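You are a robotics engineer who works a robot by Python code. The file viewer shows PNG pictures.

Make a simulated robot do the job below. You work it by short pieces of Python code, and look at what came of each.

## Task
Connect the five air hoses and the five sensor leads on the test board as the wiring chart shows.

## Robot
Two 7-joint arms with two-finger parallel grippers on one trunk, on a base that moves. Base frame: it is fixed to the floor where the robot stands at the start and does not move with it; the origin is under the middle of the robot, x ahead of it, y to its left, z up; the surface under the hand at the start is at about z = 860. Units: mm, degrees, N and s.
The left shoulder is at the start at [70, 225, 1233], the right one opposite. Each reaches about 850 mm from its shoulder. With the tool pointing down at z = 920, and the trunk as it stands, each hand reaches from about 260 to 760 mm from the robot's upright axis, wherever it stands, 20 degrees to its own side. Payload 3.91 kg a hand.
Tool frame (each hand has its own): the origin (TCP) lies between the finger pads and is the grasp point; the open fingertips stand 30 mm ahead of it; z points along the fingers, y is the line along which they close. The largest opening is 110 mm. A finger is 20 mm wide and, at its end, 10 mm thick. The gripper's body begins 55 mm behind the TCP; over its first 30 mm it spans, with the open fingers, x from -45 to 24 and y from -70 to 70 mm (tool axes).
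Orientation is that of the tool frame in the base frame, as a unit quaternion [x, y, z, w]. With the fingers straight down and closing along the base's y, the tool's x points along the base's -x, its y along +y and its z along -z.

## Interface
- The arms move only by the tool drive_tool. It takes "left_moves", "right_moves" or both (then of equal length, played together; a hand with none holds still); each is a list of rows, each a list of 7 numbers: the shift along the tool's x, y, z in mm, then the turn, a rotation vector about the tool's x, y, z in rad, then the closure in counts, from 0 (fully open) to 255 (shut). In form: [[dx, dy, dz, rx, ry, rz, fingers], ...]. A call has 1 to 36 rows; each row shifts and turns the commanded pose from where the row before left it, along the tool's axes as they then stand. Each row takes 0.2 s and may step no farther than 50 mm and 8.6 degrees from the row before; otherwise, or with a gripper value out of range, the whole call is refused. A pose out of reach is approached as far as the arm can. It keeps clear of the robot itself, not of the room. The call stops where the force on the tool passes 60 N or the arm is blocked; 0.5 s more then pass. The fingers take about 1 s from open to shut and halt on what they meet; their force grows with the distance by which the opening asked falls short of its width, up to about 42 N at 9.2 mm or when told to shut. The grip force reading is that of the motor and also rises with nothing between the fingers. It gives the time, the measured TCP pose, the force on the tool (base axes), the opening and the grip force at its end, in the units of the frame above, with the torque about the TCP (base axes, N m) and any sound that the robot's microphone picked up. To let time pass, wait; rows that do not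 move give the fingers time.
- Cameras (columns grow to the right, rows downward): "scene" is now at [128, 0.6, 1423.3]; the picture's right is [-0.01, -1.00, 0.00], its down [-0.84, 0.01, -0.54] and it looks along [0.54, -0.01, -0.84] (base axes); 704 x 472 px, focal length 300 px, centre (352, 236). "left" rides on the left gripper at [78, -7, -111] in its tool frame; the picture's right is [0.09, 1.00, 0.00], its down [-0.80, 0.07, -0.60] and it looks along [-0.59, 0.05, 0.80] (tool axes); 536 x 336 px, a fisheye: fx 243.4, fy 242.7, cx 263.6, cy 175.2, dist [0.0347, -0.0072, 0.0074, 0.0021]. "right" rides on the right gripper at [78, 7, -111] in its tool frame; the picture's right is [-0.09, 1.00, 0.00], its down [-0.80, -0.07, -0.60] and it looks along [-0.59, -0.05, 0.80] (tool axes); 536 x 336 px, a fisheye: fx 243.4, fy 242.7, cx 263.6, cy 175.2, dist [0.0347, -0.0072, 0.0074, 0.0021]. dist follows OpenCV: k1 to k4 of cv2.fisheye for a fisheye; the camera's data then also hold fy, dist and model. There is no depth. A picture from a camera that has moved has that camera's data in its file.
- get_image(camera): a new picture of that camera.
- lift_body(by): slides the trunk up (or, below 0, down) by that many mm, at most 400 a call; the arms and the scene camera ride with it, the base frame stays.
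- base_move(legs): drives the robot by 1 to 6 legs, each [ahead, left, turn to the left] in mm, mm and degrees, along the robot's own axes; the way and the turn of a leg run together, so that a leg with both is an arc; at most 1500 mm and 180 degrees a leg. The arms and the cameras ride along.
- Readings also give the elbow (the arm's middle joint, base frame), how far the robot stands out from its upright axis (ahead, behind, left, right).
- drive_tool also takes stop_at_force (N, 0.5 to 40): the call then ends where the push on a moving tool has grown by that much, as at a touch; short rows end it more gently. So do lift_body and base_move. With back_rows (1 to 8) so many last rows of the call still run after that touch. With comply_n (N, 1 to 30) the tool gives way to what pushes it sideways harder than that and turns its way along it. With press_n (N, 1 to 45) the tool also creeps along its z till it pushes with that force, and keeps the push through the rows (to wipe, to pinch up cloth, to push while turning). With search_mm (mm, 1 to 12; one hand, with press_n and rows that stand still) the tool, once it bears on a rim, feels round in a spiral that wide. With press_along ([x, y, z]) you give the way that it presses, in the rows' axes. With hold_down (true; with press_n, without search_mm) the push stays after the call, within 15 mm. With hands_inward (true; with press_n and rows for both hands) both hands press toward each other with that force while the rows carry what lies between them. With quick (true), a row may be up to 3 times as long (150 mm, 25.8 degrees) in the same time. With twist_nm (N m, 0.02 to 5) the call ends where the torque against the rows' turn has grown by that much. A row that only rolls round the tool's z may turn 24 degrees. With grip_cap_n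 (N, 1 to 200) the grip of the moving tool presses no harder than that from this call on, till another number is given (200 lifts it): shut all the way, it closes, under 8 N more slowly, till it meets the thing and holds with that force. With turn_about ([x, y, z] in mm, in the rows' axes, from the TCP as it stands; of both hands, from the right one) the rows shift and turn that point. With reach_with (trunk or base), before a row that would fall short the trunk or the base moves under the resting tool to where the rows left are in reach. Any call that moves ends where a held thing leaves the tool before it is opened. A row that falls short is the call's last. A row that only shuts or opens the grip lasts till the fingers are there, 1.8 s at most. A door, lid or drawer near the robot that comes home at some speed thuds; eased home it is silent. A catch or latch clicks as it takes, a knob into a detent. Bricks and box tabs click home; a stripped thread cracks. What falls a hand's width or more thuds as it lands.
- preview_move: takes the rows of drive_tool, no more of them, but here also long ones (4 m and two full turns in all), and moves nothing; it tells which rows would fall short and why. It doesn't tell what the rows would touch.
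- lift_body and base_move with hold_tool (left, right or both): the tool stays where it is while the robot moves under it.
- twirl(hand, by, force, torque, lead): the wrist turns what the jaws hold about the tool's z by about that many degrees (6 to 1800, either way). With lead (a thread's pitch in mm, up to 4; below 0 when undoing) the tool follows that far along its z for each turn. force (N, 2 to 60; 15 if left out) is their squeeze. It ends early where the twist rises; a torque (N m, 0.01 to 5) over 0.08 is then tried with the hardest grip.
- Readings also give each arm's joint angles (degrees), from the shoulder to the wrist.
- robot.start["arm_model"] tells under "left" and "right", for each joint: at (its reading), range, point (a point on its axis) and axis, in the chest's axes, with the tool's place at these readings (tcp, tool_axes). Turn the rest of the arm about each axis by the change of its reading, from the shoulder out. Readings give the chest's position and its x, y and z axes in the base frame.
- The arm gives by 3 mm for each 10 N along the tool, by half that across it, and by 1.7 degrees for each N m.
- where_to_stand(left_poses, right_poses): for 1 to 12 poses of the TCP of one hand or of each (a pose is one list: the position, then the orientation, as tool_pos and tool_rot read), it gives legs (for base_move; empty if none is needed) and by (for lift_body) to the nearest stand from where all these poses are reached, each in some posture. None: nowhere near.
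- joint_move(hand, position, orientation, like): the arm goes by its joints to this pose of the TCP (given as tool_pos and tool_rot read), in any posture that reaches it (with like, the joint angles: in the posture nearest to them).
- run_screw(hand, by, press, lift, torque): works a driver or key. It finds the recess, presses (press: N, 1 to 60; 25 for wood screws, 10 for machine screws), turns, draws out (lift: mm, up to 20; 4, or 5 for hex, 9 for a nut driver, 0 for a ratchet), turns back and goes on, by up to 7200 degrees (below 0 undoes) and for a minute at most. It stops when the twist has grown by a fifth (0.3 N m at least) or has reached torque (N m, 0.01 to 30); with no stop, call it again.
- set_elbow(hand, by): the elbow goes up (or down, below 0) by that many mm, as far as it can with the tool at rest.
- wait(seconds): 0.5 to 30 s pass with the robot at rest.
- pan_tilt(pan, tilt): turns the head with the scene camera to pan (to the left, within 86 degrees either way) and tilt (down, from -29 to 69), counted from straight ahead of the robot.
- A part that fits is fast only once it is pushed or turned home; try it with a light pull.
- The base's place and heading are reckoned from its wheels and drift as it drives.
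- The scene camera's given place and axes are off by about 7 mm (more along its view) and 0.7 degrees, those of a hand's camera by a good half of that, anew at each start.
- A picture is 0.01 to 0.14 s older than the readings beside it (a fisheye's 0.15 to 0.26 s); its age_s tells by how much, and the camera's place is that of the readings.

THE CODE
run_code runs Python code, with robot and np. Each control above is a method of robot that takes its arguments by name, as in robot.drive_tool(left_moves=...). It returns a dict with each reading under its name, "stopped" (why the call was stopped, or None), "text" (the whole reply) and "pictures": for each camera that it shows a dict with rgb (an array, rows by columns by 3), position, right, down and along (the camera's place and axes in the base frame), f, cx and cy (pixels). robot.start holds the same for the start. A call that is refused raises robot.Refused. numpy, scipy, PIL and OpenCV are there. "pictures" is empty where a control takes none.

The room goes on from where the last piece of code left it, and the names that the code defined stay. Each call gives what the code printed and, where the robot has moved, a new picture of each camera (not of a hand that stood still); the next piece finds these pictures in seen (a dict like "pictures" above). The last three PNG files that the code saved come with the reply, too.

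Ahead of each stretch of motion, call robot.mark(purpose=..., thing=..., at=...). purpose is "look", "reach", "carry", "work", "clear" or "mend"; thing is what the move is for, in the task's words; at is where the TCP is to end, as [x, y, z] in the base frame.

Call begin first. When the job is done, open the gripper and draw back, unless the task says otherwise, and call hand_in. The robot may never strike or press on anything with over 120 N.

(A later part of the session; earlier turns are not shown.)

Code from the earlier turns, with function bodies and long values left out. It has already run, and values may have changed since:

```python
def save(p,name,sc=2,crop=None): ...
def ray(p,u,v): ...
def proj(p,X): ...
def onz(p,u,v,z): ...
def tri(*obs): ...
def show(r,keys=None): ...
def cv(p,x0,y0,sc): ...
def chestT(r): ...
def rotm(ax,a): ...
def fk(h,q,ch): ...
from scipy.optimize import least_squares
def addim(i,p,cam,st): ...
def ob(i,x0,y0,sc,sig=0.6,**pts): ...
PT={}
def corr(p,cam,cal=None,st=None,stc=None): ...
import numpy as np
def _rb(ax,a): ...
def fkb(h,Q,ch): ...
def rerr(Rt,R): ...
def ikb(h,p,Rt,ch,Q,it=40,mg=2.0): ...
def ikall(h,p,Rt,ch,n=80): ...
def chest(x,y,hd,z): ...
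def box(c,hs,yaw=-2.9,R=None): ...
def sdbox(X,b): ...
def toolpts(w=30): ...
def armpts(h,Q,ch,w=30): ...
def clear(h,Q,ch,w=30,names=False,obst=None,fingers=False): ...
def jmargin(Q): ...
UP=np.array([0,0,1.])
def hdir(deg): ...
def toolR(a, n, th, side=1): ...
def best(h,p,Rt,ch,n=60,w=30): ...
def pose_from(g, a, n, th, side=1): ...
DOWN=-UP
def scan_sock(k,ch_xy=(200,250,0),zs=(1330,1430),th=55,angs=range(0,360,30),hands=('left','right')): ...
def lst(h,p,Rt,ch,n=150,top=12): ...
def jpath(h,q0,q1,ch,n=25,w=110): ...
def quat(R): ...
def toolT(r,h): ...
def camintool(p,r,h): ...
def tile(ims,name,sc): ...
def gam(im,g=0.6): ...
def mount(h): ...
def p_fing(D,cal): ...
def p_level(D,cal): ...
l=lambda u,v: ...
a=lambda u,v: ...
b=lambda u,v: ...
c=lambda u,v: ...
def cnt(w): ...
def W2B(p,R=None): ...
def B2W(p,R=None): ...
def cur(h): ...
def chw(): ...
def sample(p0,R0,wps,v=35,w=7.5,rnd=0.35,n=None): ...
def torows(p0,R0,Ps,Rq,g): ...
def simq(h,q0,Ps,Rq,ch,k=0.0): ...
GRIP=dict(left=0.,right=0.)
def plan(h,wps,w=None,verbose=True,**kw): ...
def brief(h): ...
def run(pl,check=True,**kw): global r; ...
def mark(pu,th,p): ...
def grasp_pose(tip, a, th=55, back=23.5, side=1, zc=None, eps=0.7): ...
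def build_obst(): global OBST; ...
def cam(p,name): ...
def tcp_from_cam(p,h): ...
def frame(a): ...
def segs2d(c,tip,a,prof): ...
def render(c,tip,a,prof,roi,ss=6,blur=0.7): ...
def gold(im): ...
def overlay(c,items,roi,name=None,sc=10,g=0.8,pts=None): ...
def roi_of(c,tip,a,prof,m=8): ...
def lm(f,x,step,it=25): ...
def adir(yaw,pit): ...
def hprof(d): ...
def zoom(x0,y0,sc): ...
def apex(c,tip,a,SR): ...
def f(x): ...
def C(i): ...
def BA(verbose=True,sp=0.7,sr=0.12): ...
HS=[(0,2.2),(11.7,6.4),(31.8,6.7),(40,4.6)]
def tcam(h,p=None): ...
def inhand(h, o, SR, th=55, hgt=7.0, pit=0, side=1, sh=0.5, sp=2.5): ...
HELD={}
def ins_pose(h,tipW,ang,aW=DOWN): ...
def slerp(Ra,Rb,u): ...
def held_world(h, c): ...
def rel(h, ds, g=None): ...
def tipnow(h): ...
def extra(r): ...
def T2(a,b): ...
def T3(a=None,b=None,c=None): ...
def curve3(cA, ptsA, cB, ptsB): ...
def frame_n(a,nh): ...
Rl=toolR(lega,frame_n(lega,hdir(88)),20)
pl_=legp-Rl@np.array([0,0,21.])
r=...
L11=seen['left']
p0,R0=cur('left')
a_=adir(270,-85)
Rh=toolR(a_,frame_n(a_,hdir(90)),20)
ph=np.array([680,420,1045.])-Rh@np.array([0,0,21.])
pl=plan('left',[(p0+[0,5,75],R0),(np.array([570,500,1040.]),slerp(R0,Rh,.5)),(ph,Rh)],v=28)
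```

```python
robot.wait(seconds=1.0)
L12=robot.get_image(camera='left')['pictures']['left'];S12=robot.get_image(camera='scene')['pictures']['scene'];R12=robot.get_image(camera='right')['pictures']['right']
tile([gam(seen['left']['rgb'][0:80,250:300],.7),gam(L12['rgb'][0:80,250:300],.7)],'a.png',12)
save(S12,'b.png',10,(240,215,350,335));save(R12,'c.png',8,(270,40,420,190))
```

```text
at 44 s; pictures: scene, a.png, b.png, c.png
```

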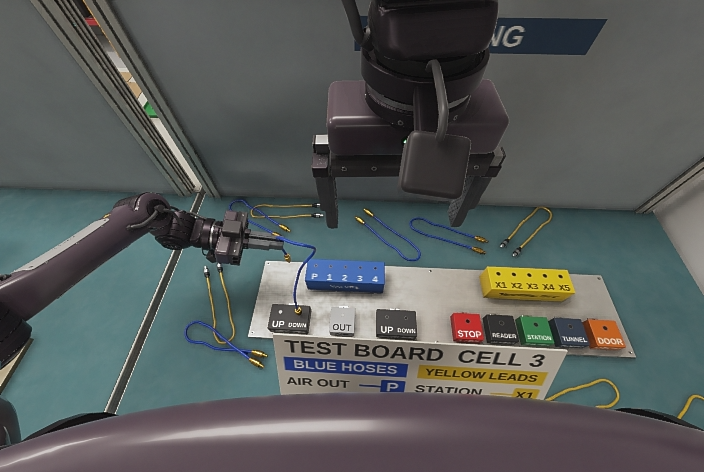

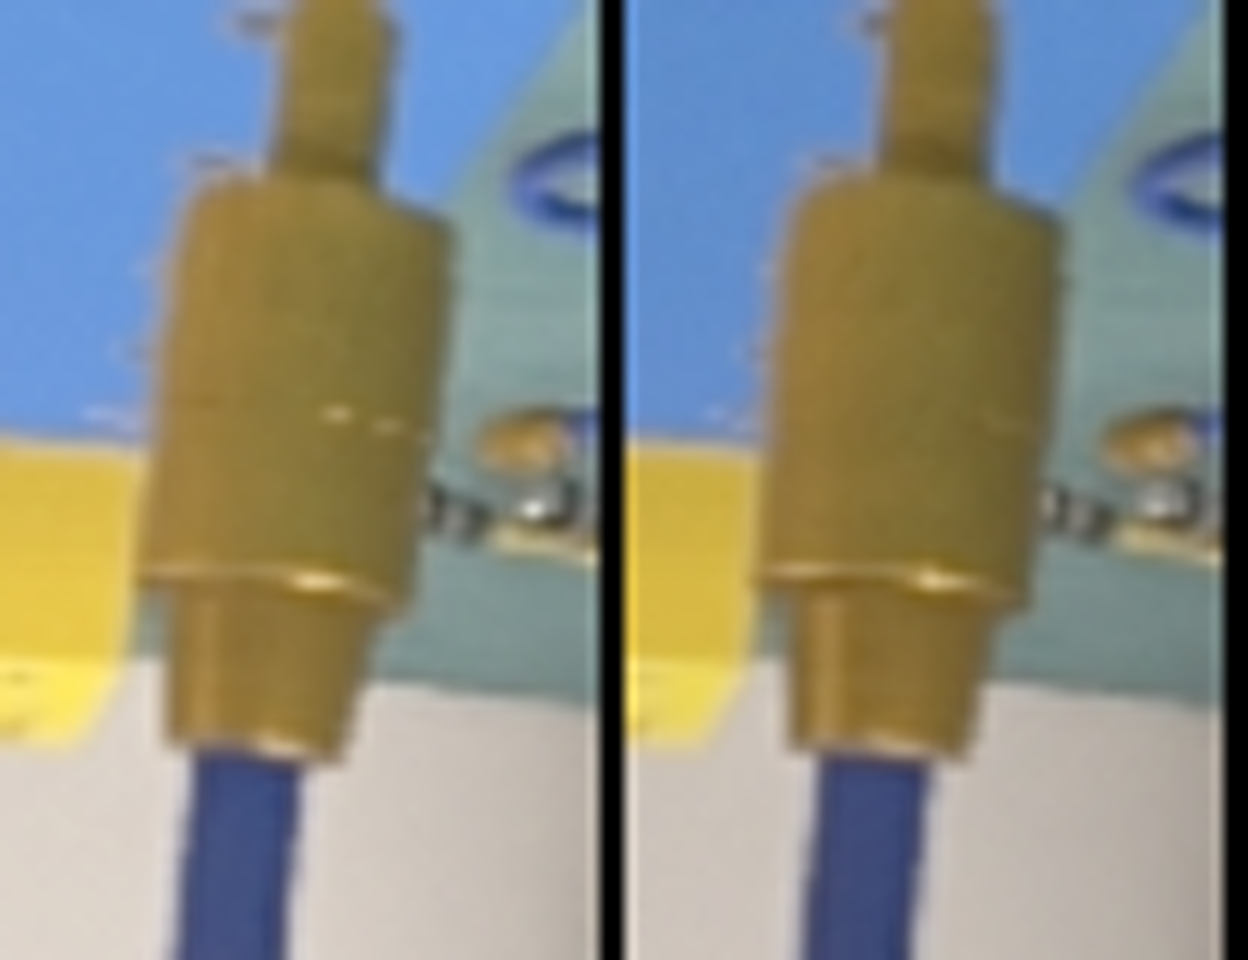

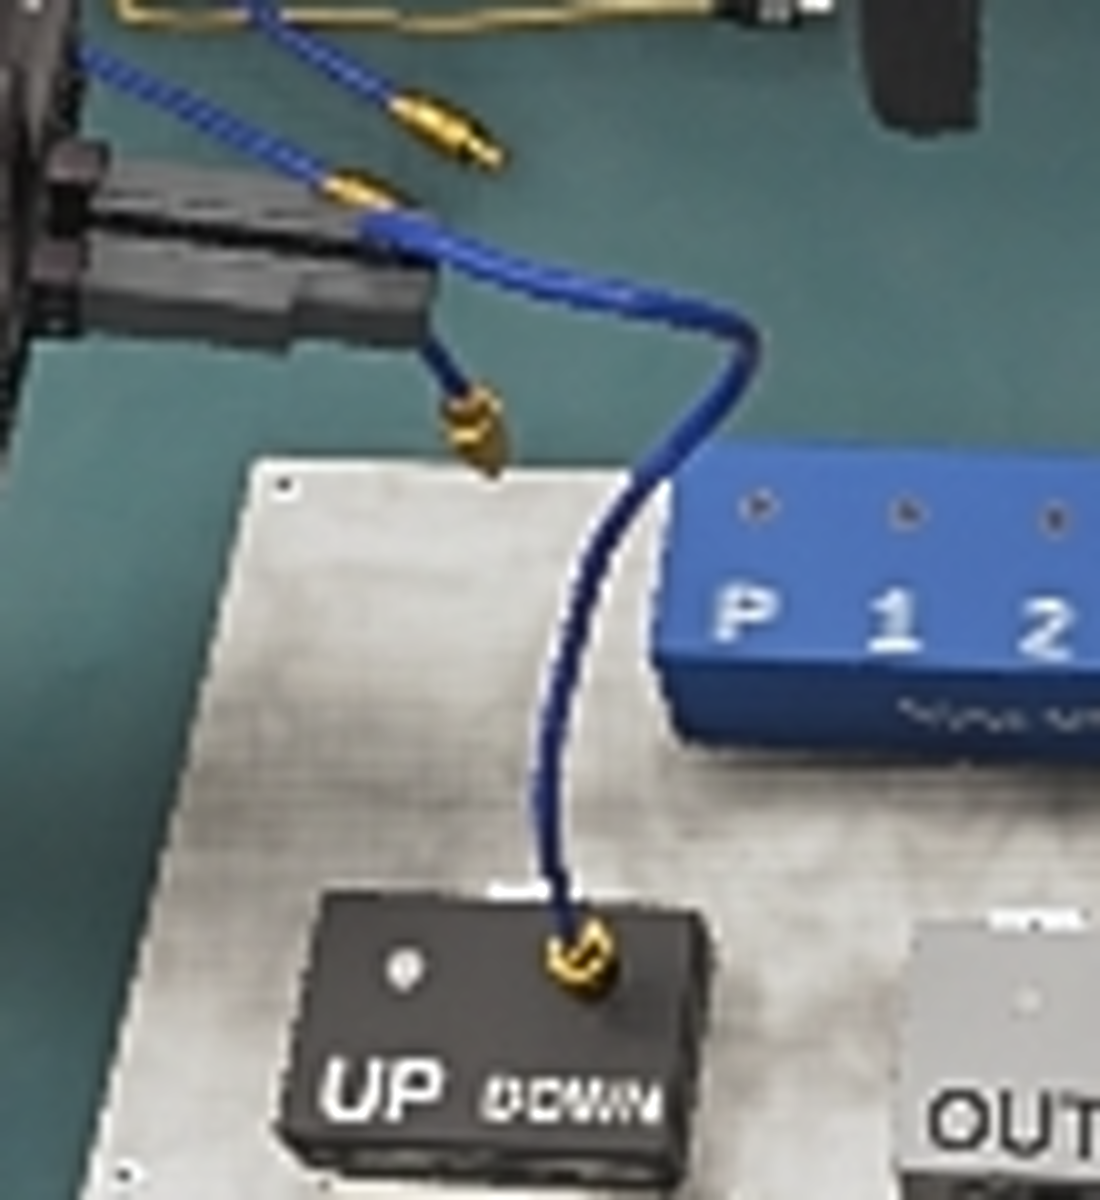

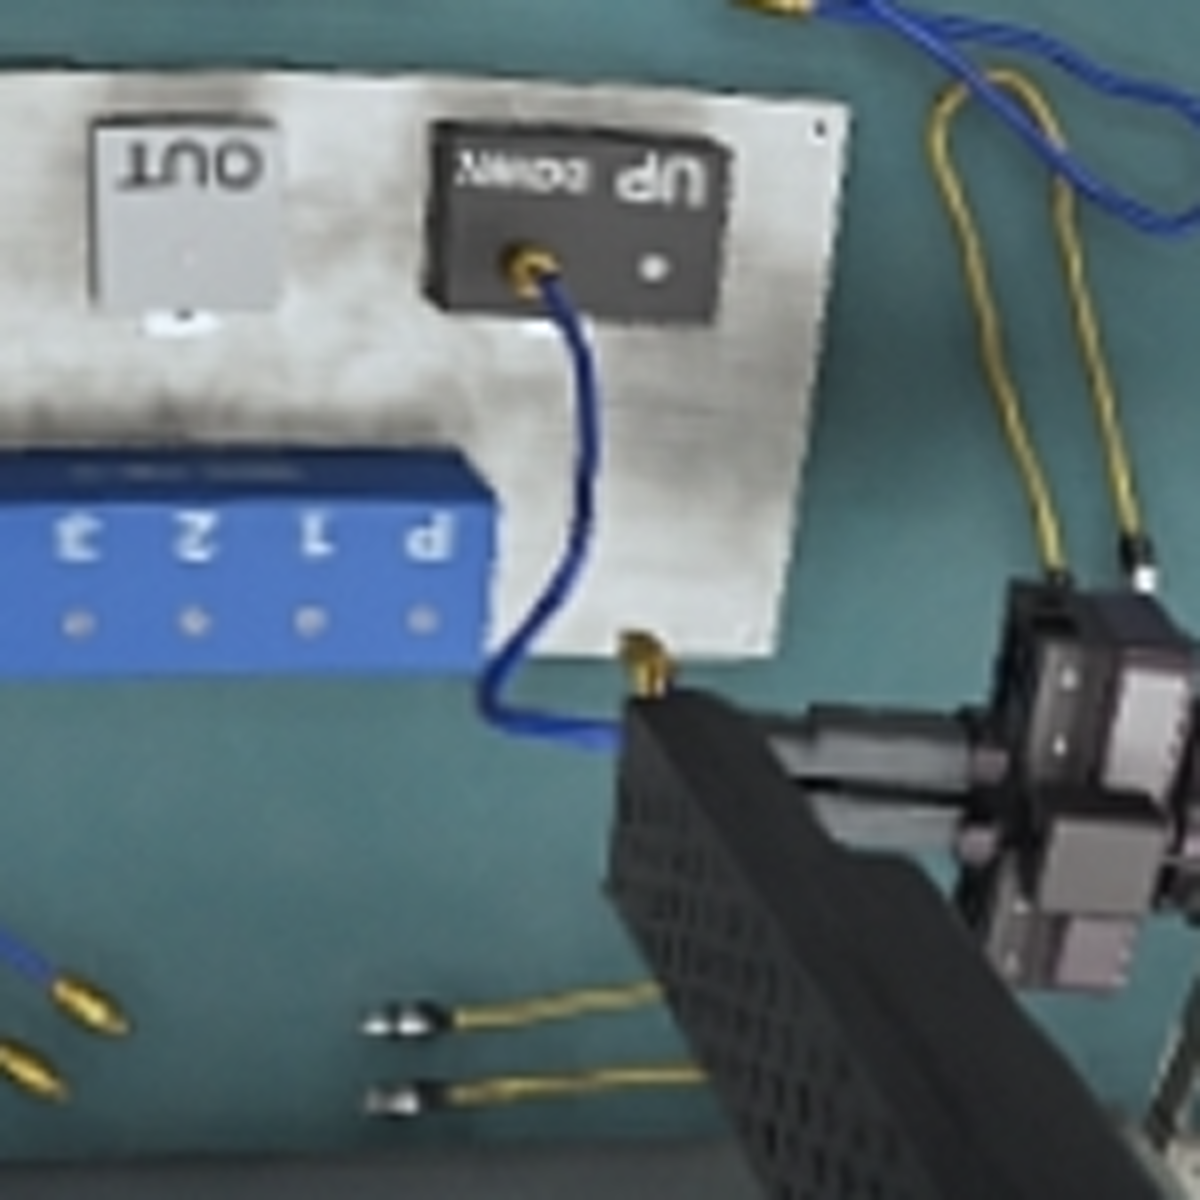

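```python
cl_,cs,cr=cam(L12,'left'),cam(S12,'scene'),cam(R12,'right')
zs_=zoom(240,215,10);zr=zoom(270,40,8);zl=zoom(250,0,12)
print('tail',tri((cl_,*zl((878-624,755))[0]),(cs,*zs_((462,398))[0])))
print('tip',tri((cs,*zs_((492,472))[0]),(cr,*zr((630,635))[0])))
ptsS=zs_((570,925),(545,800),(575,640),(640,490),(750,350),(620,298),(480,258),(375,225))
for X,e in curve3(cl_,np.array([(128,5),(135,40),(160,88),(185,125),(210,143),(214,165),(209,195)],float),cs,ptsS): print(X,e)
# hanging plug from the left camera's ring edges (vertical prior)
o=zl((None,None),(930-624,177),(898-624,572),(878-624,750))
def f(x):
    a=np.array([np.radians(x[3]),np.radians(x[4]),-1]);a/=np.linalg.norm(a)
    e=(apex(cl_,x[:3],a,HS)-o).ravel()/.4;e2=(proj(cs,x[:3]-40*a)-zs_((462,398))[0])/.7
    return np.r_[e[np.isfinite(e)],e2,x[3:]/2]
q=least_squares(f,[680,420,955,0,0]);print(q.x,q.fun);Xt=q.x[:3]
```

```text
tail (array([680.4, 414.8, 991.9]), [0.2, 0.2])
tip (array([682.8, 415.8, 948.6]), [0.1, 0.1])
[571.1 387.4 945.2] 0.1
[579.6 387.2 973.9] 0.0
[ 598.4  378.9 1011.5] 0.0
[ 615.3  365.1 1042.8] 0.1
[ 634.2  347.9 1061.9] 0.0
[ 636.   333.1 1088.6] 0.1
[ 634.4  353.4 1112.6] 0.1
[680.6 414.3 952.1   0.   -0.6] [ 0.2 -0.2 -0.6  0.7  0.4 -0.5  0.  -0.3  0.  -0.3]
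at 44 s; pictures: none, as the robot has not moved
```

```python
def air_pose(tip,a,ang,th,bB=13.0,h0=13.0):
    n=frame_n(a,hdir(ang));R=toolR(a,n,th);t=np.radians(th)
    A_=np.asarray(tip,float)-(bB+20*np.cos(t))*a-h0*n
    return A_-R@np.array([-10,0,30.]),R
def other_clear(h,Q,qo=None,w=30):
    o='left' if h=='right' else 'right';ch=chw()
    X,rad=armpts(h,Q,ch,w);Y,ry=armpts(o,np.array([r[o+'_joint angles'] if qo is None else qo],float),ch,20)
    return (np.linalg.norm(X[:,:,None]-Y[:,None],axis=-1)-rad[None,:,None]-ry[None,None]).min((1,2))
def pick_q(h,p,R,qref,n=120,wq=0.08,mincl=15):
    ch=chw();Q=ikall(h,p,R,ch,n)
    if not len(Q): return None
    cl=clear(h,Q,ch);sc=np.minimum(cl,30)+np.minimum(jmargin(Q),35)-wq*np.abs(Q-np.array(qref)).sum(1)-100*(cl<mincl)
    return Q[sc.argmax()]
def jmove(h,p,R,q,w=None):
    global r
    t,cm,dv=jpath(h,np.array(r[h+'_joint angles']),q,chw(),w=w or r[h+'_width']);oc=other_clear(h,np.linspace(r[h+'_joint angles'],q,25),w=w or r[h+'_width']).min();print('other arm %.0f'%oc,'q',np.round(q).astype(int))
    if cm<15 or oc<10 or dv>195: print('not moved');return False
    pb,Rb=W2B(p,R)
    try: r=robot.joint_move(hand=h,position=pb.tolist(),orientation=quat(Rb),like=list(map(float,q)))
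    except robot.Refused as e: print('refused',e);return False
    brief(h);return not r['stopped']
pg,Rg=air_pose(Xt,DOWN,297,40);pp=pg-65*Rg[:,2]+[10,-15,0]
q=pick_q('right',pp,Rg,[70,15,-105,70,-35,30,40]);print(pg,pp,q)
qg,ok=simq('right',q,[pg],[Rg],chw());print(qg,ok,clear('right',qg,chw(),names=True),other_clear('right',qg))
t,_,_=jpath('right',np.array(r['right_joint angles']),q,chw());print(t[::3])
```

```text
[688.1 399.7 992.1] [ 720.7  340.3 1033.9] [  73.9    1.1 -108.    40.7  -46.9   50.    25.1]
[[  67.7   -8.2 -109.3   33.2  -42.3   47.1   27.4]] [ True] (array([58.6]), array(['self'], dtype='<U5')) [24.3]
min clear 63 self at 0; dev 95; zmin 1034
[[ 503.2  213.4 1405.8]
 [ 531.8  252.7 1392.6]
 [ 566.6  286.6 1371.1]
 [ 604.6  314.  1339. ]
 [ 642.1  334.2 1295.5]
 [ 675.5  346.9 1241. ]
 [ 701.2  351.9 1177.2]
 [ 716.8  349.5 1107. ]
 [ 720.7  340.3 1033.9]]
at 44 s; pictures: none, as the robot has not moved
```

```python
pg,Rg=air_pose(Xt,DOWN,293,40);pp=pg-55*Rg[:,2];pv_=np.array([715,255,1075.])
q=pick_q('right',pv_,Rg,[70,15,-105,70,-35,30,40]);print(q)
mark('reach','air hose 1, free plug',pg)
if jmove('right',pv_,Rg,q):
    pl=plan('right',[(pp,Rg)],w=34,v=25);print(other_clear('right',pl['Q']).min())
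    run(pl)
```

```text
[  80.7   22.5 -108.4   66.5  -41.6   45.5   33.2]
min clear 63 self at 0; dev 79; zmin 1075
other arm 115 q [  81   23 -108   67  -42   46   33]
right t 48.9 stop None pos [ 715.6  255.2 1075.8] F [-1.2, 0.2, 0.7] w 110.0 gf 0.1 q [  81   24 -107   68  -43   44   33] elb [547.7, -78.1, 1379.1] chest z 1427.7 {}
plan 7 rows ok True clear 93 self@6 jm 29 qend [  74    6 -107   53  -38   42   36]
32.03583027411524
right t 50.9 stop None pos [ 702.8  362.1 1025.8] F [0.8, 0.2, -0.2] w 34.1 gf 0.0 q [  73    6 -106   53  -39   41   35] elb [557.0, 6.4, 1336.1] chest z 1428.2 {}
  err [-0.7  1.7 -1.6] rot [-0.2  0.3  0.2]
at 51 s; pictures: scene, right
```

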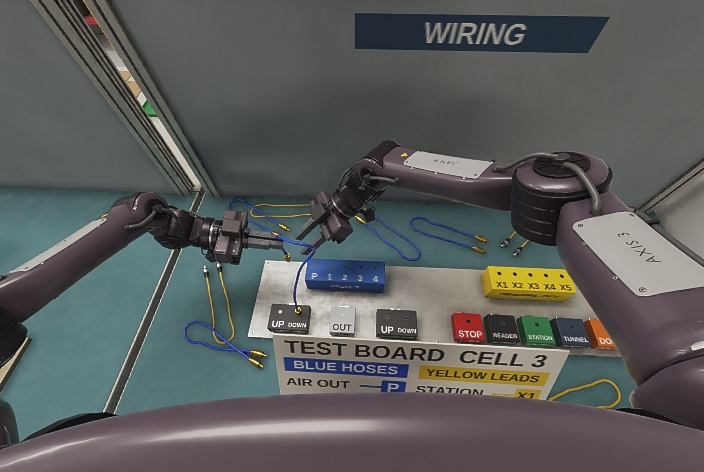

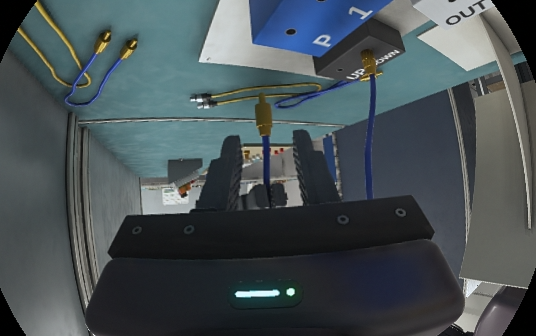

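```python
R13=seen['right'];L13=robot.get_image(camera='left')['pictures']['left'];addim('R13',R13,'right',1)
tile([gam(R13['rgb'][85:150,245:285],.7),gam(L13['rgb'][0:75,250:300],.7)],'a.png',14)
save(gam(R13['rgb'],.8),'b.png',7,(190,0,400,100))
print(proj(C('R13'),[PT['P'],PT['V1'],PT['AU'],PT['sBL'],PT['bBL']]))
```

```text
[[289.7  27. ]
 [321.2  -8.9]
 [339.7  66.7]
 [205.7  55. ]
 [197.5  58.4]]
at 51 s; pictures: a.png, b.png
```

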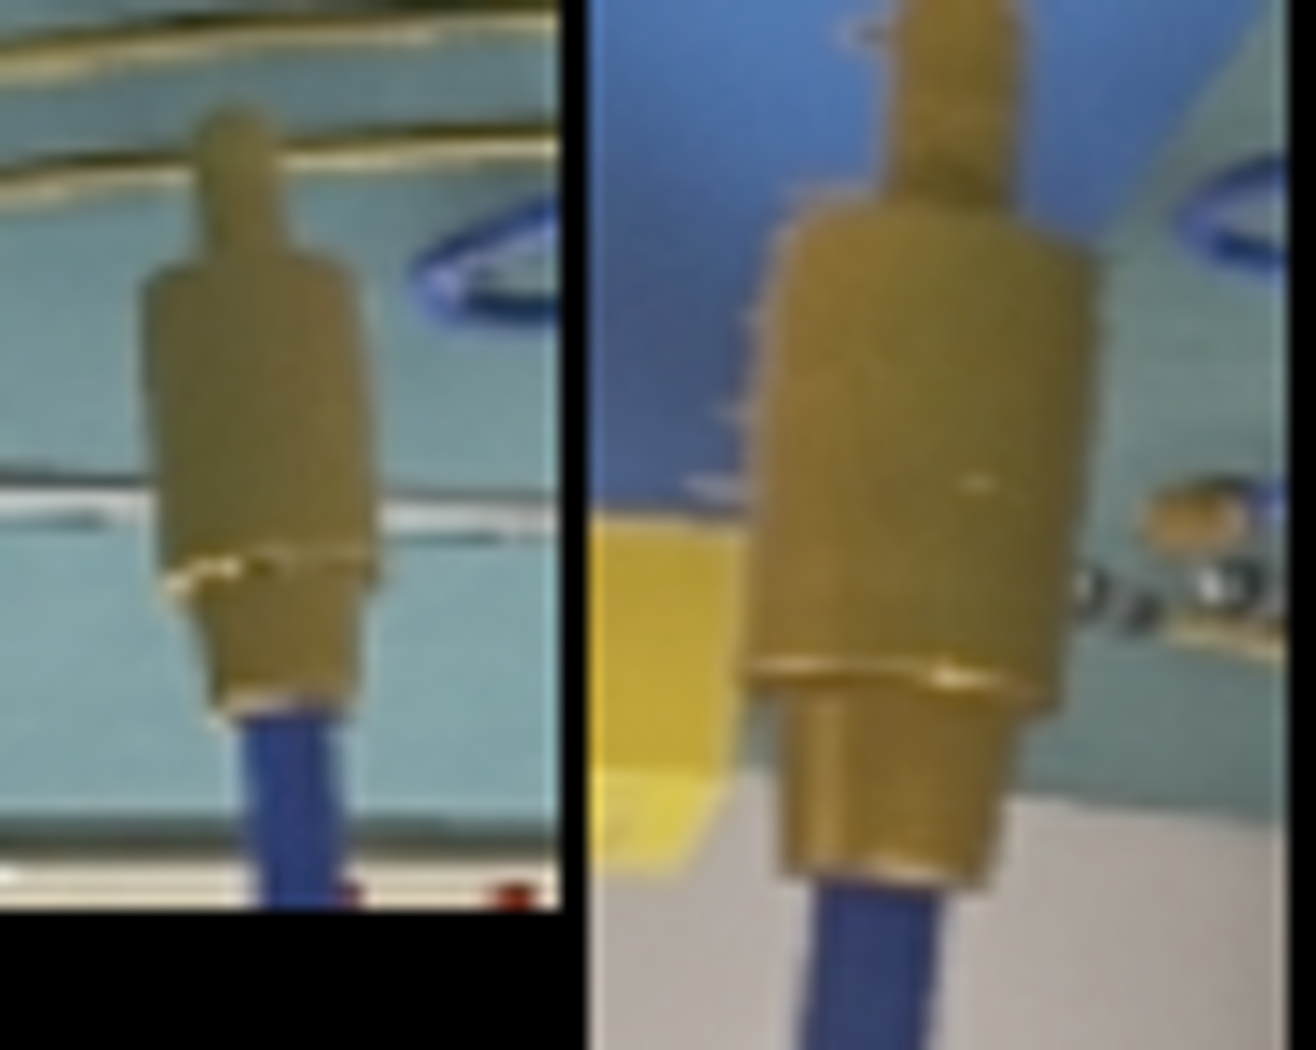

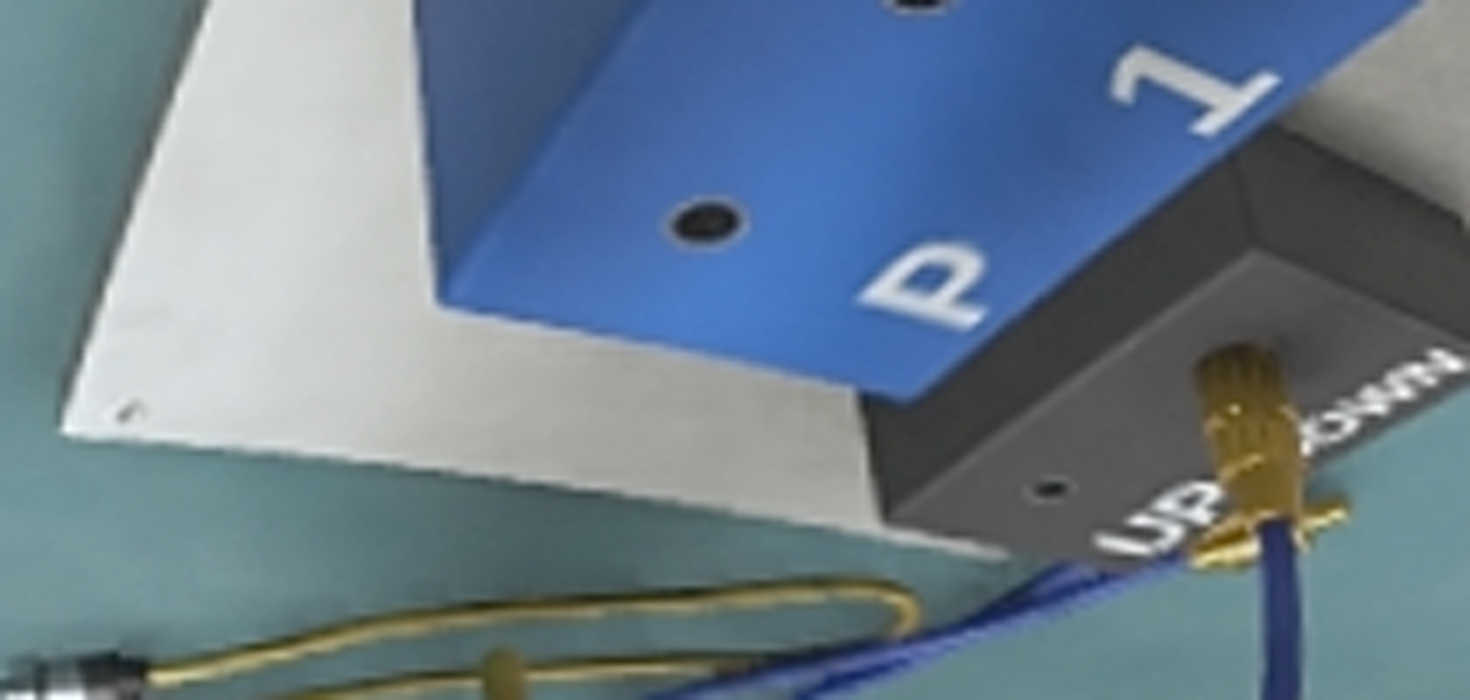

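```python
ob('R13',190,0,7,P=(706,222),AU=(1049,489),sBL=(130,410),bBL=(62,434),sig=0.35)
BA(sp=1.2,sr=0.2)
cr=C('R13');cl_=cam(L13,'left')
oR=zoom(245,85,14)((236,103),(248,250),(272,553),(286,705));oL=zoom(250,0,14)((None,None),(950-588,203),(912-588,667),(885-588,878))
def hang(views,x0,sp=2.):
    def f(x):
        a=np.array([np.radians(x[3]),np.radians(x[4]),-1]);a/=np.linalg.norm(a)
        e=np.concatenate([(apex(c,x[:3],a,SR)-o).ravel()/sg for c,o,SR,sg in views]);return np.r_[e[np.isfinite(e)],x[3:]/sp]
    q=least_squares(f,[*x0,0,0]);print(q.x,q.fun);a=np.array([*np.radians(q.x[3:]),-1]);return q.x[:3],a/np.linalg.norm(a)
hang([(cr,oR,HS,.4)],Xt);Xt2,Xa=hang([(cr,oR,HS,.4),(cl_,oL,HS,1.5)],Xt)
def tcp_true(h,c):
    m=tcam(h);Rm=np.stack([m['right'],m['down'],m['along']],1);Rc=np.stack([c['right'],c['down'],c['along']],1)
    R=Rc@Rm.T;return c['position']-R@m['position'],R
print(tcp_true('right',cr)[0],cur('right')[0])
```

```text
scene [-4.35, -0.85, 3.73, -0.19, -0.62, -0.05] sd [1.86, 1.89, 1.53, 0.18, 0.18, 0.17]
left [-0.06, -0.04, 6.24, -0.11, -0.08, 0.08] sd [0.42, 0.42, 0.57, 0.13, 0.12, 0.12]
right [-2.26, 0.03, -2.89, 0.17, -0.02, 0.31] sd [0.54, 0.51, 0.68, 0.16, 0.15, 0.13]
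{0: [-1.04, 0.18, 0.09], 1: [0.0, 0.0, 0.0]} nz rms [0.3, 0.49, 0.68, 0.08, 0.1, 0.09]
L3 rms 0.17 [0.25, -0.2, 0.52, -0.1, -0.16, -0.07] []
L4 rms 0.53 [-0.04, 1.31, -1.22, 0.06, 0.22, 0.25] []
L7 rms 0.07 [0.79, 0.07, -1.48, -0.13, 0.08, 0.11] []
R13 rms 0.22 [-0.05, -0.59, -0.8, 0.14, -0.01, 0.01] []
sd AD [0.8 0.9 1. ]
[680.8 418.4 951.4  -0.4   0.6] [-0.1 -0.  -0.  -0.3  0.3  1.1 -0.2 -0.8 -0.2  0.3]
[681.1 417.6 951.9  -0.4   1.1] [-0.   0.   0.1 -0.3  0.5  1.2  0.1 -0.6  0.4 -0.6  0.4  0.   0.8 -0.3 -0.2  0.5]
[ 704.5  358.5 1026.7] [ 702.8  362.1 1025.8]
at 51 s; pictures: none, as the robot has not moved
```

```python
def via_cam(h,c,p,R):
    # target given in the frame of the corrected picture c -> target in the frame of the readings
    pt,Rt=tcp_true(h,c);p0,R0=cur(h);return p0+R0@Rt.T@(np.asarray(p)-pt),R0@Rt.T@R
pg,Rg=via_cam('right',cr,*air_pose(Xt2,Xa,293,40,bB=13,h0=13))
pl=plan('right',[(pg,Rg)],v=20);print(other_clear('right',pl['Q']).min())
if run(pl):
    R14=robot.get_image(camera='right')['pictures']['right'];L14=robot.get_image(camera='left')['pictures']['left']
    tile([gam(R14['rgb'][105:200,235:300],.6),gam(L14['rgb'][0:95,240:310],.7)],'a.png',11)
```

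```text
plan 5 rows ok True clear 55 man@4 jm 20 qend [  68   -3 -108   43  -35   42   35]
20.82140771874495
right t 52.3 stop None pos [685.9 404.6 991.8] F [-0.6, 0.2, 0.2] w 34.1 gf 0.1 q [  68   -1 -107   45  -36   40   35] elb [547.6, 51.9, 1308.5] chest z 1428.2 {}
  err [-0.1 -0.9  1.2] rot [ 0.1 -0.1 -0.2]
at 53 s; pictures: scene, right, a.png
```

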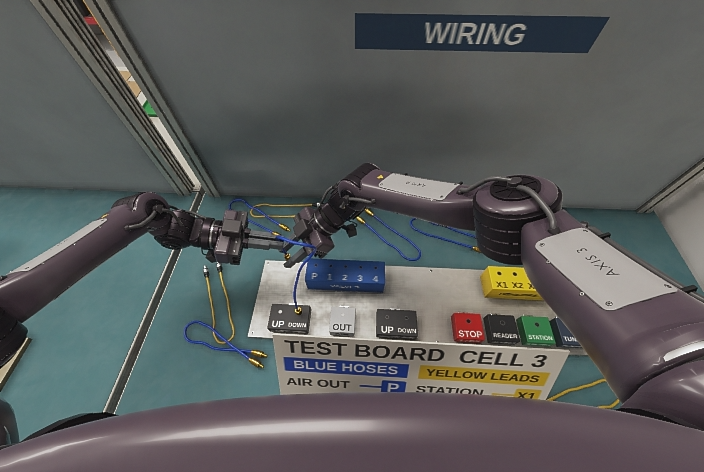

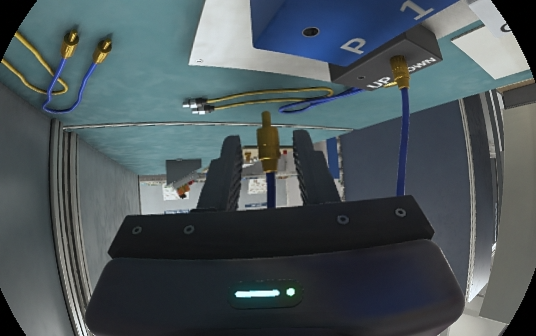

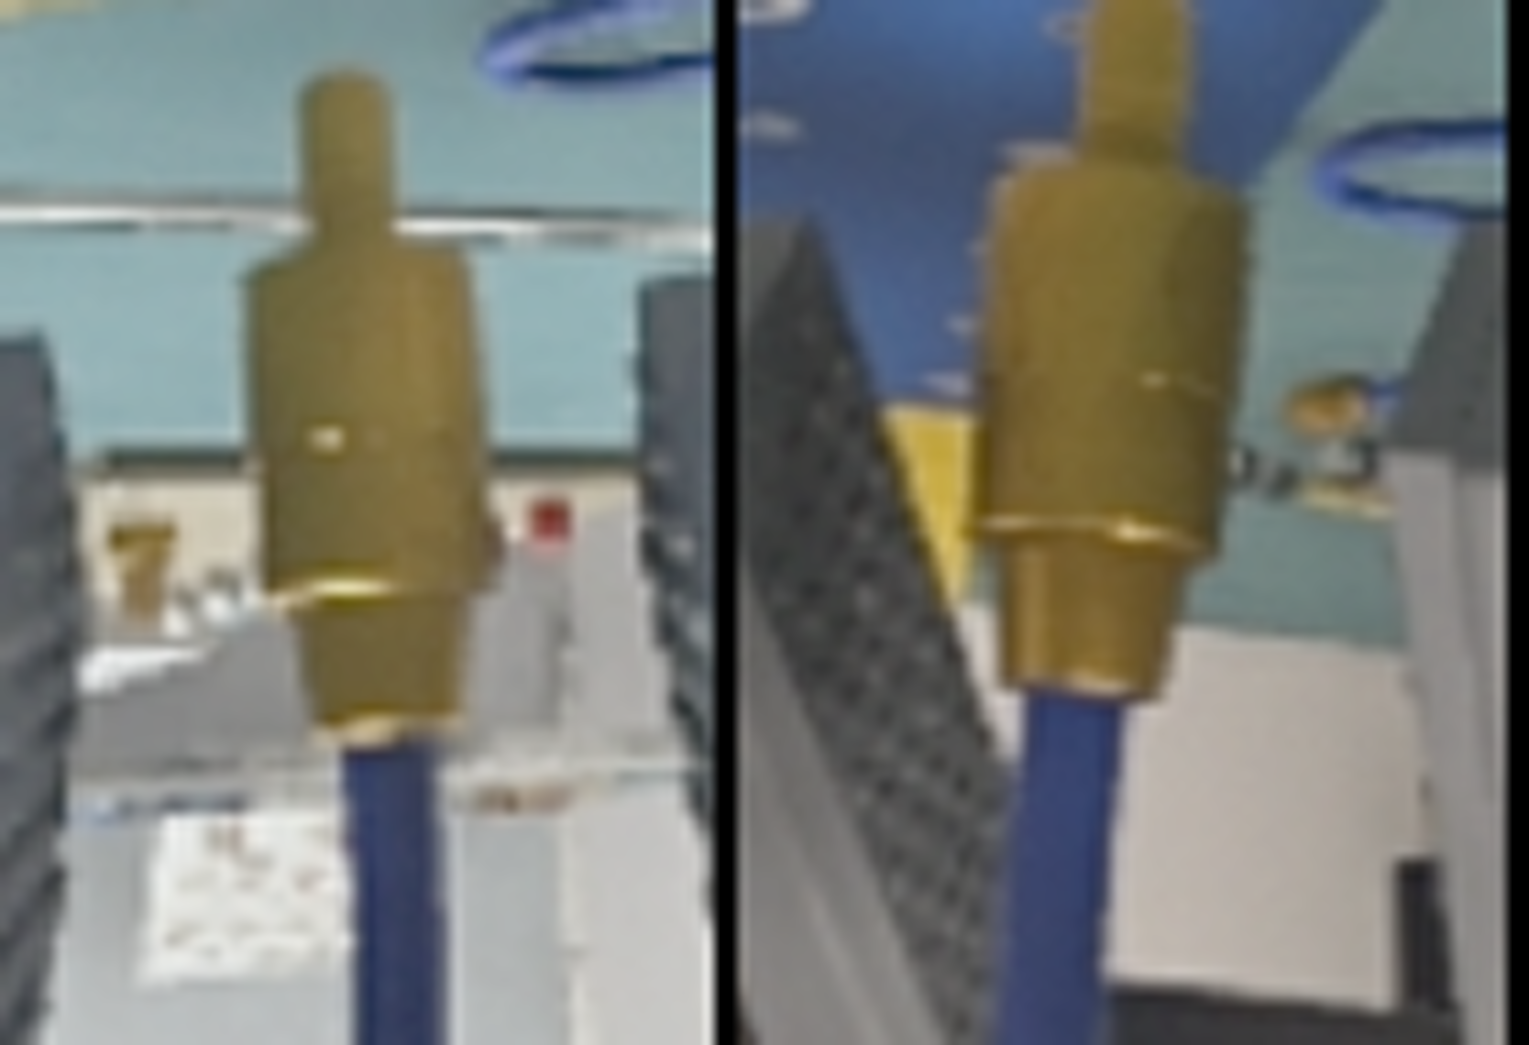

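```python
inhand('right',zoom(235,105,11)((345,66),(358,236),(380,585),(390,738)),HS,th=40,hgt=13,sh=3,sp=1)
r=robot.drive_tool(right_moves=[[0,0,0,0,0,0,255]]);GRIP['right']=255.;brief('right')
R15=robot.get_image(camera='right')['pictures']['right'];L15=robot.get_image(camera='left')['pictures']['left']
tile([gam(R15['rgb'][105:200,235:300],.6),gam(L15['rgb'][0:95,240:310],.7)],'a.png',11)
```

```text
inhand [28.5 14.5 -1.3  0.  -0.6] res [ 0.   0.  -0.3  0.2 -0.   0.2 -0.1 -0.4  0.5  0.  -1.3 -0.3]
right t 53.7 stop None pos [685.8 405.1 991.7] F [0.5, -0.4, -0.1] w 12.5 gf 41.8 q [  68   -2 -107   45  -36   40   35] elb [545.4, 51.0, 1309.7] chest z 1428.2 {'left_mean force': [0.09, -0.06, -0.18], 'right_mean force': [0.09, -0.12, -0.06]}
at 54 s; pictures: scene, right, a.png
```

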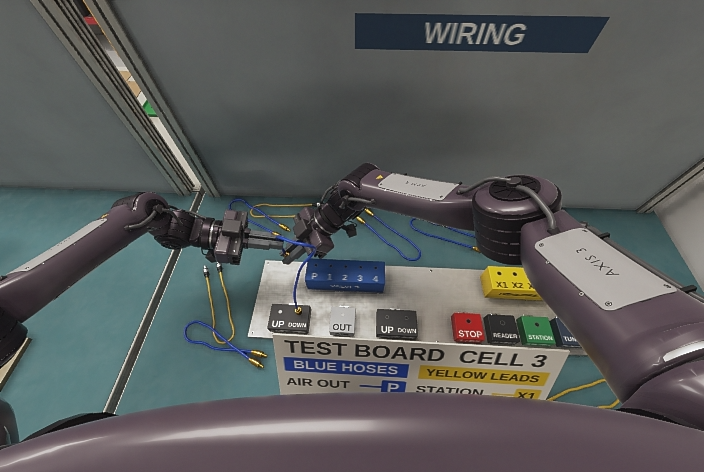

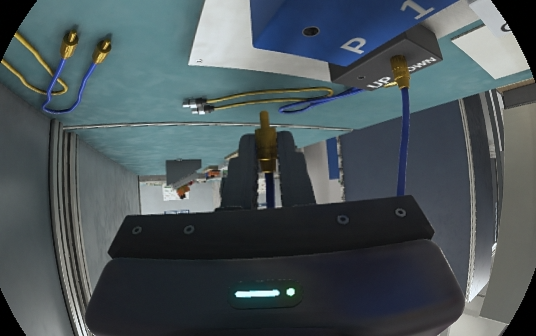

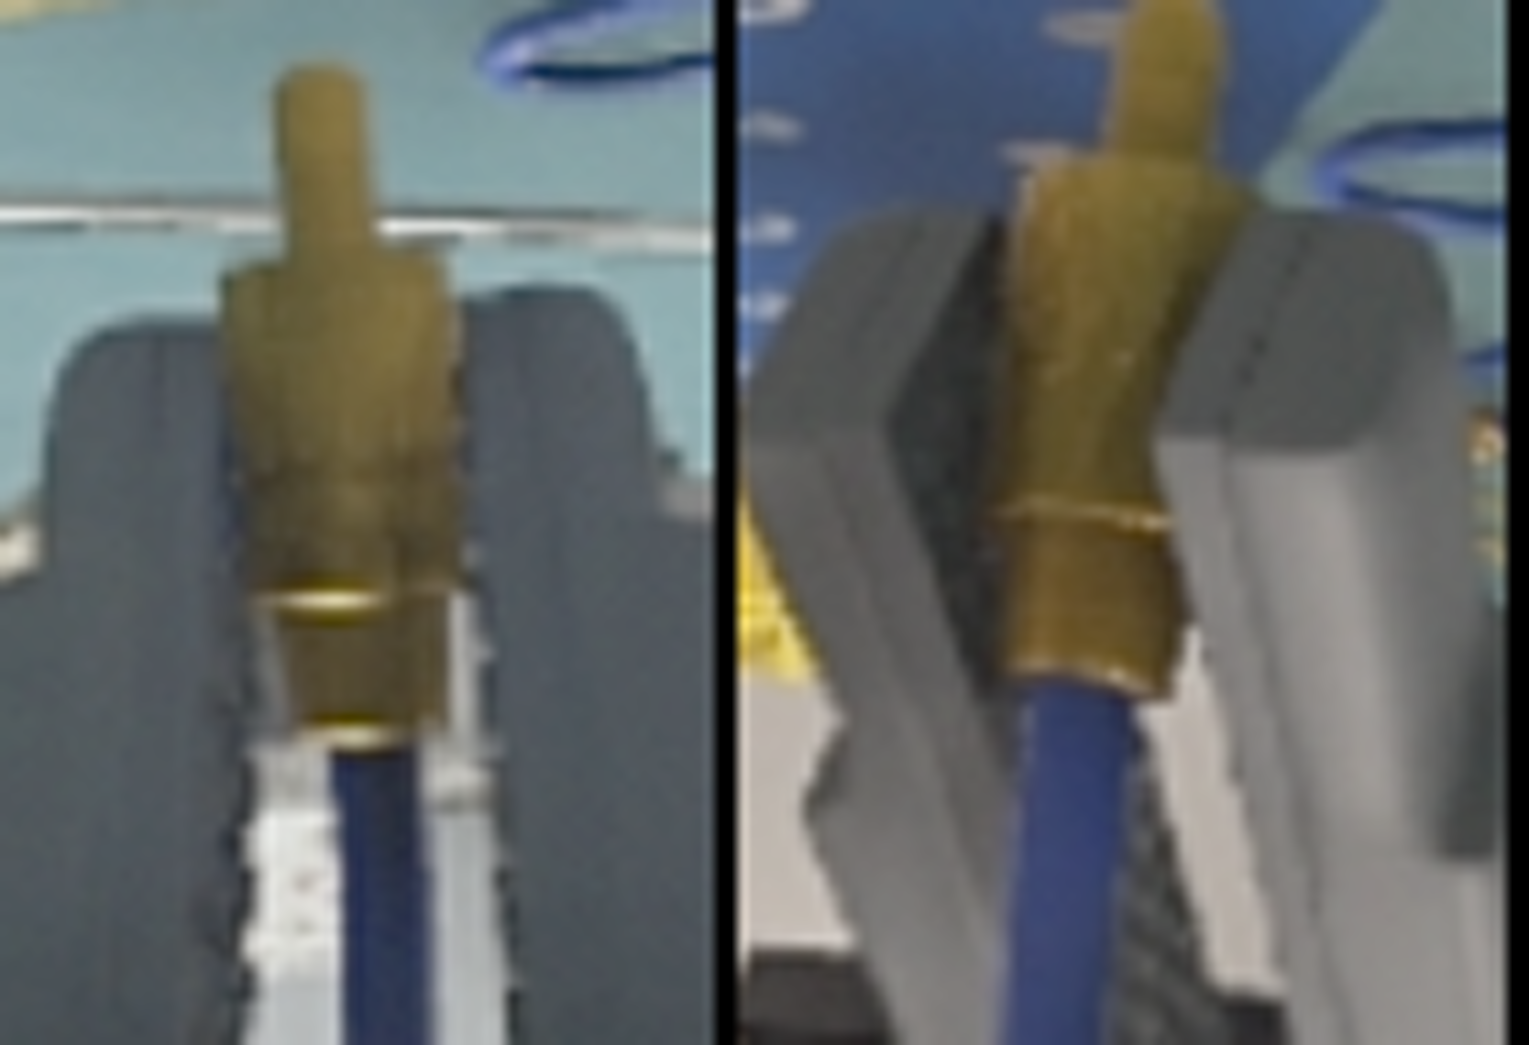

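```python
def inhand2(h,oR,cO,oO,SR,th,x0,off=np.zeros(3),sp=4,fitoff=False):
    R=toolR(np.array([1.,0,0]),UP,th);A_=np.array([-10,0,30.]);c=tcam(h);mid=(SR[1][0]+SR[2][0])/2;pt,Rt=cur(h)
    def pose(x):
        a=adir(x[4],x[3]);m=np.array([x[0]-mid,x[2],x[1]]);return A_+R.T@(m+mid*a),R.T@a
    def f(x):
        t,a=pose(x);o_=x[5:8] if fitoff else off
        e=np.r_[(apex(c,t,a,SR)-oR).ravel(),(apex(cO,pt+Rt@t+o_,Rt@a,SR)-oO).ravel()]/.4
        return np.r_[e[np.isfinite(e)],(x[1]-x0[1])/3,x[3]/sp,x[2]/1.5,x[4]/2,x[5:8]/3]
    q=least_squares(f,[*x0,0,0,0,0,0,0]);print('inhand2',q.x,'res',q.fun);return pose(q.x),q.x[5:8]
zR=zoom(235,105,11);zL=zoom(240-67,0,11)
_,off=inhand2('right',zR((345,66),(358,236),(380,585),(390,738)),cam(L14,'left'),zL((None,None),(1130,160),(1098,526),(1082,688)),HS,40,[28,13],sp=.7,fitoff=True)
HELD['right'],_=inhand2('right',zR((320,62),(335,240),(358,597),(374,745)),cam(L15,'left'),zL((None,None),(1152,158),(1112,512),(1090,678)),HS,40,[28,14],off=off)
print(HELD['right'])
```

```text
inhand2 [28.4 14.9 -1.3  0.2 -0.4  1.7 -2.6 -0.3] res [-0.3 -0.2 -0.4  0.1  0.2  0.4  0.3 -0.2 -0.5 -0.6 -0.1  0.7  0.6 -0.1  0.6  0.3 -0.9 -0.2  0.6 -0.9 -0.1]
inhand2 [28.5 14.6 -0.1  4.3  0.   0.   0.   0. ] res [ 0.1 -0.   0.   0.7  1.2  0.1  0.2 -0.2  0.5 -1.5  0.   1.1  0.9 -0.1  0.2  1.1 -0.1  0.   0.   0.   0. ]
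(array([22.2,  0.1, 35.8]), array([ 0.8, -0. ,  0.6]))
at 54 s; pictures: none, as the robot has not moved
```

```python
def plan2(wl,wr,gl=None,gr=None,v=30,lag=0):
    n=max(len(sample(*cur('left'),wl,v=v)[0]),len(sample(*cur('right'),wr,v=v)[0])+lag)
    A=plan('left',wl,w=gl,v=v,n=n);B=plan('right',wr,w=gr,v=v,n=n-abs(lag))
    if lag>0:
        B['rows']=[[0,0,0,0,0,0,GRIP['right']]]*lag+B['rows'];B['Q']=np.concatenate([np.tile(r['right_joint angles'],(lag,1)),B['Q']])
    ch=chw();X,ra=armpts('left',A['Q'],ch);Y,rb=armpts('right',B['Q'],ch)
    oc=(np.linalg.norm(X[:,:,None]-Y[:,None],axis=-1)-ra[None,:,None]-rb[None,None]).min((1,2));print('between arms',oc.min().round(),oc.argmin())
    return A,B
def run2(A,B,**kw):
    global r
    pv=robot.preview_move(left_moves=A['rows'][:36],right_moves=B['rows'][:36])
    if 'would fall short' in pv['text']: print('PREVIEW',pv['text']);return False
    if min(A['cl'],B['cl'])<5: print('too close');return False
    r=robot.drive_tool(left_moves=A['rows'],right_moves=B['rows'],**kw)
    for P in(A,B):
        GRIP[P['h']]=P['rows'][-1][6];brief(P['h']);print('  err',cur(P['h'])[0]-P['Ps'][-1])
    return not r['stopped']
mark('carry','air hose 1 to port 1',ins_pose('right',PT['V1']+[0,0,-10],290)[0])
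r=robot.drive_tool(left_moves=[[0,0,0,0,0,0,cnt(24)]]);GRIP['left']=cnt(24)
pL,RL=cur('left');pR,RR=cur('right')
pg2,Rg2=grasp_pose([468.8,462,865],hdir(-105),back=24.5)
pi,Ri=ins_pose('right',PT['V1']+[0,0,6],290)
A,B=plan2([(pL-60*RL[:,2],RL),(np.array([560,560,990.]),slerp(RL,Rg2,.6)),(pg2+[3,12,40],Rg2)],[(pi+[0,25,18],Ri),(pi,Ri)],lag=2)
run2(A,B)
```

```text
plan 27 rows ok True clear 63 table@26 jm 5 qend [  4  55 -32  76 -79  22 155]
plan 25 rows ok True clear 37 man@24 jm 21 qend [  66   16 -106   57  -35   42   30]
between arms 34.0 0
left t 60.6 stop None pos [483.8 514.6 927.4] F [0.2, 0.8, 0.8] w 24.0 gf 0.0 q [  7  56 -38  77 -75  25 157] elb [308.4, 716.5, 1256.8] chest z 1430.5 {}
  err [ 0.8 -1.3  1.3]
right t 60.6 stop None pos [684.9 298.1 978.7] F [-0.3, -0.5, -1.1] w 12.5 gf 42.2 q [  66   16 -106   57  -34   42   30] elb [536.0, -37.6, 1308.1] chest z 1430.5 {}
  err [ 0.4 -1.8  2.3]
at 61 s; pictures: scene, right, left
```

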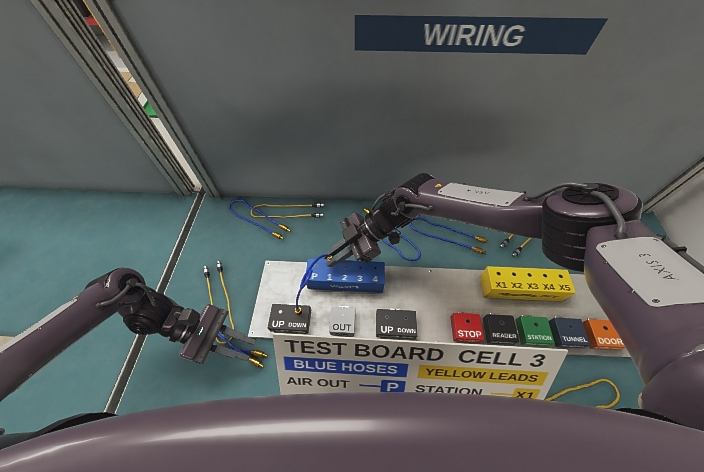

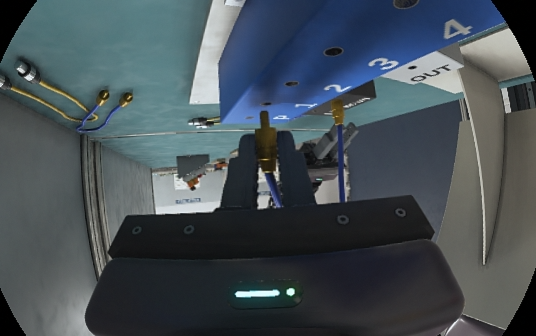

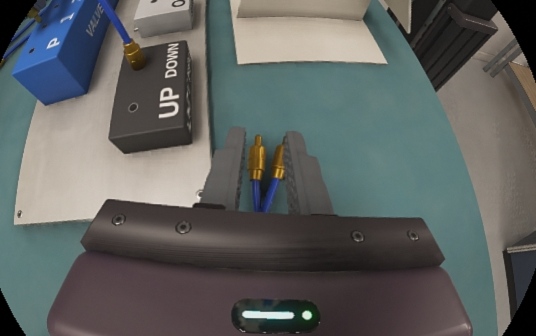

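```python
R16,L16=seen['right'],seen['left'];addim('R16',R16,'right',1)
save(gam(R16['rgb'],.75),'a.png',8,(230,0,430,185))
save(gam(L16['rgb'],.8),'b.png',11,(225,115,315,215))
save(gam(L16['rgb'],.8),'c.png',6,(0,0,220,230))
print(proj(C('R16'),[PT[k] for k in('P','V1','V2','V3','V4','OUT')]))
```

```text
[[248.2 116.4]
 [264.6 102.3]
 [290.3  81.4]
 [331.5  47.8]
 [405.6  -4.3]
 [412.6  65.6]]
at 61 s; pictures: a.png, b.png, c.png
```

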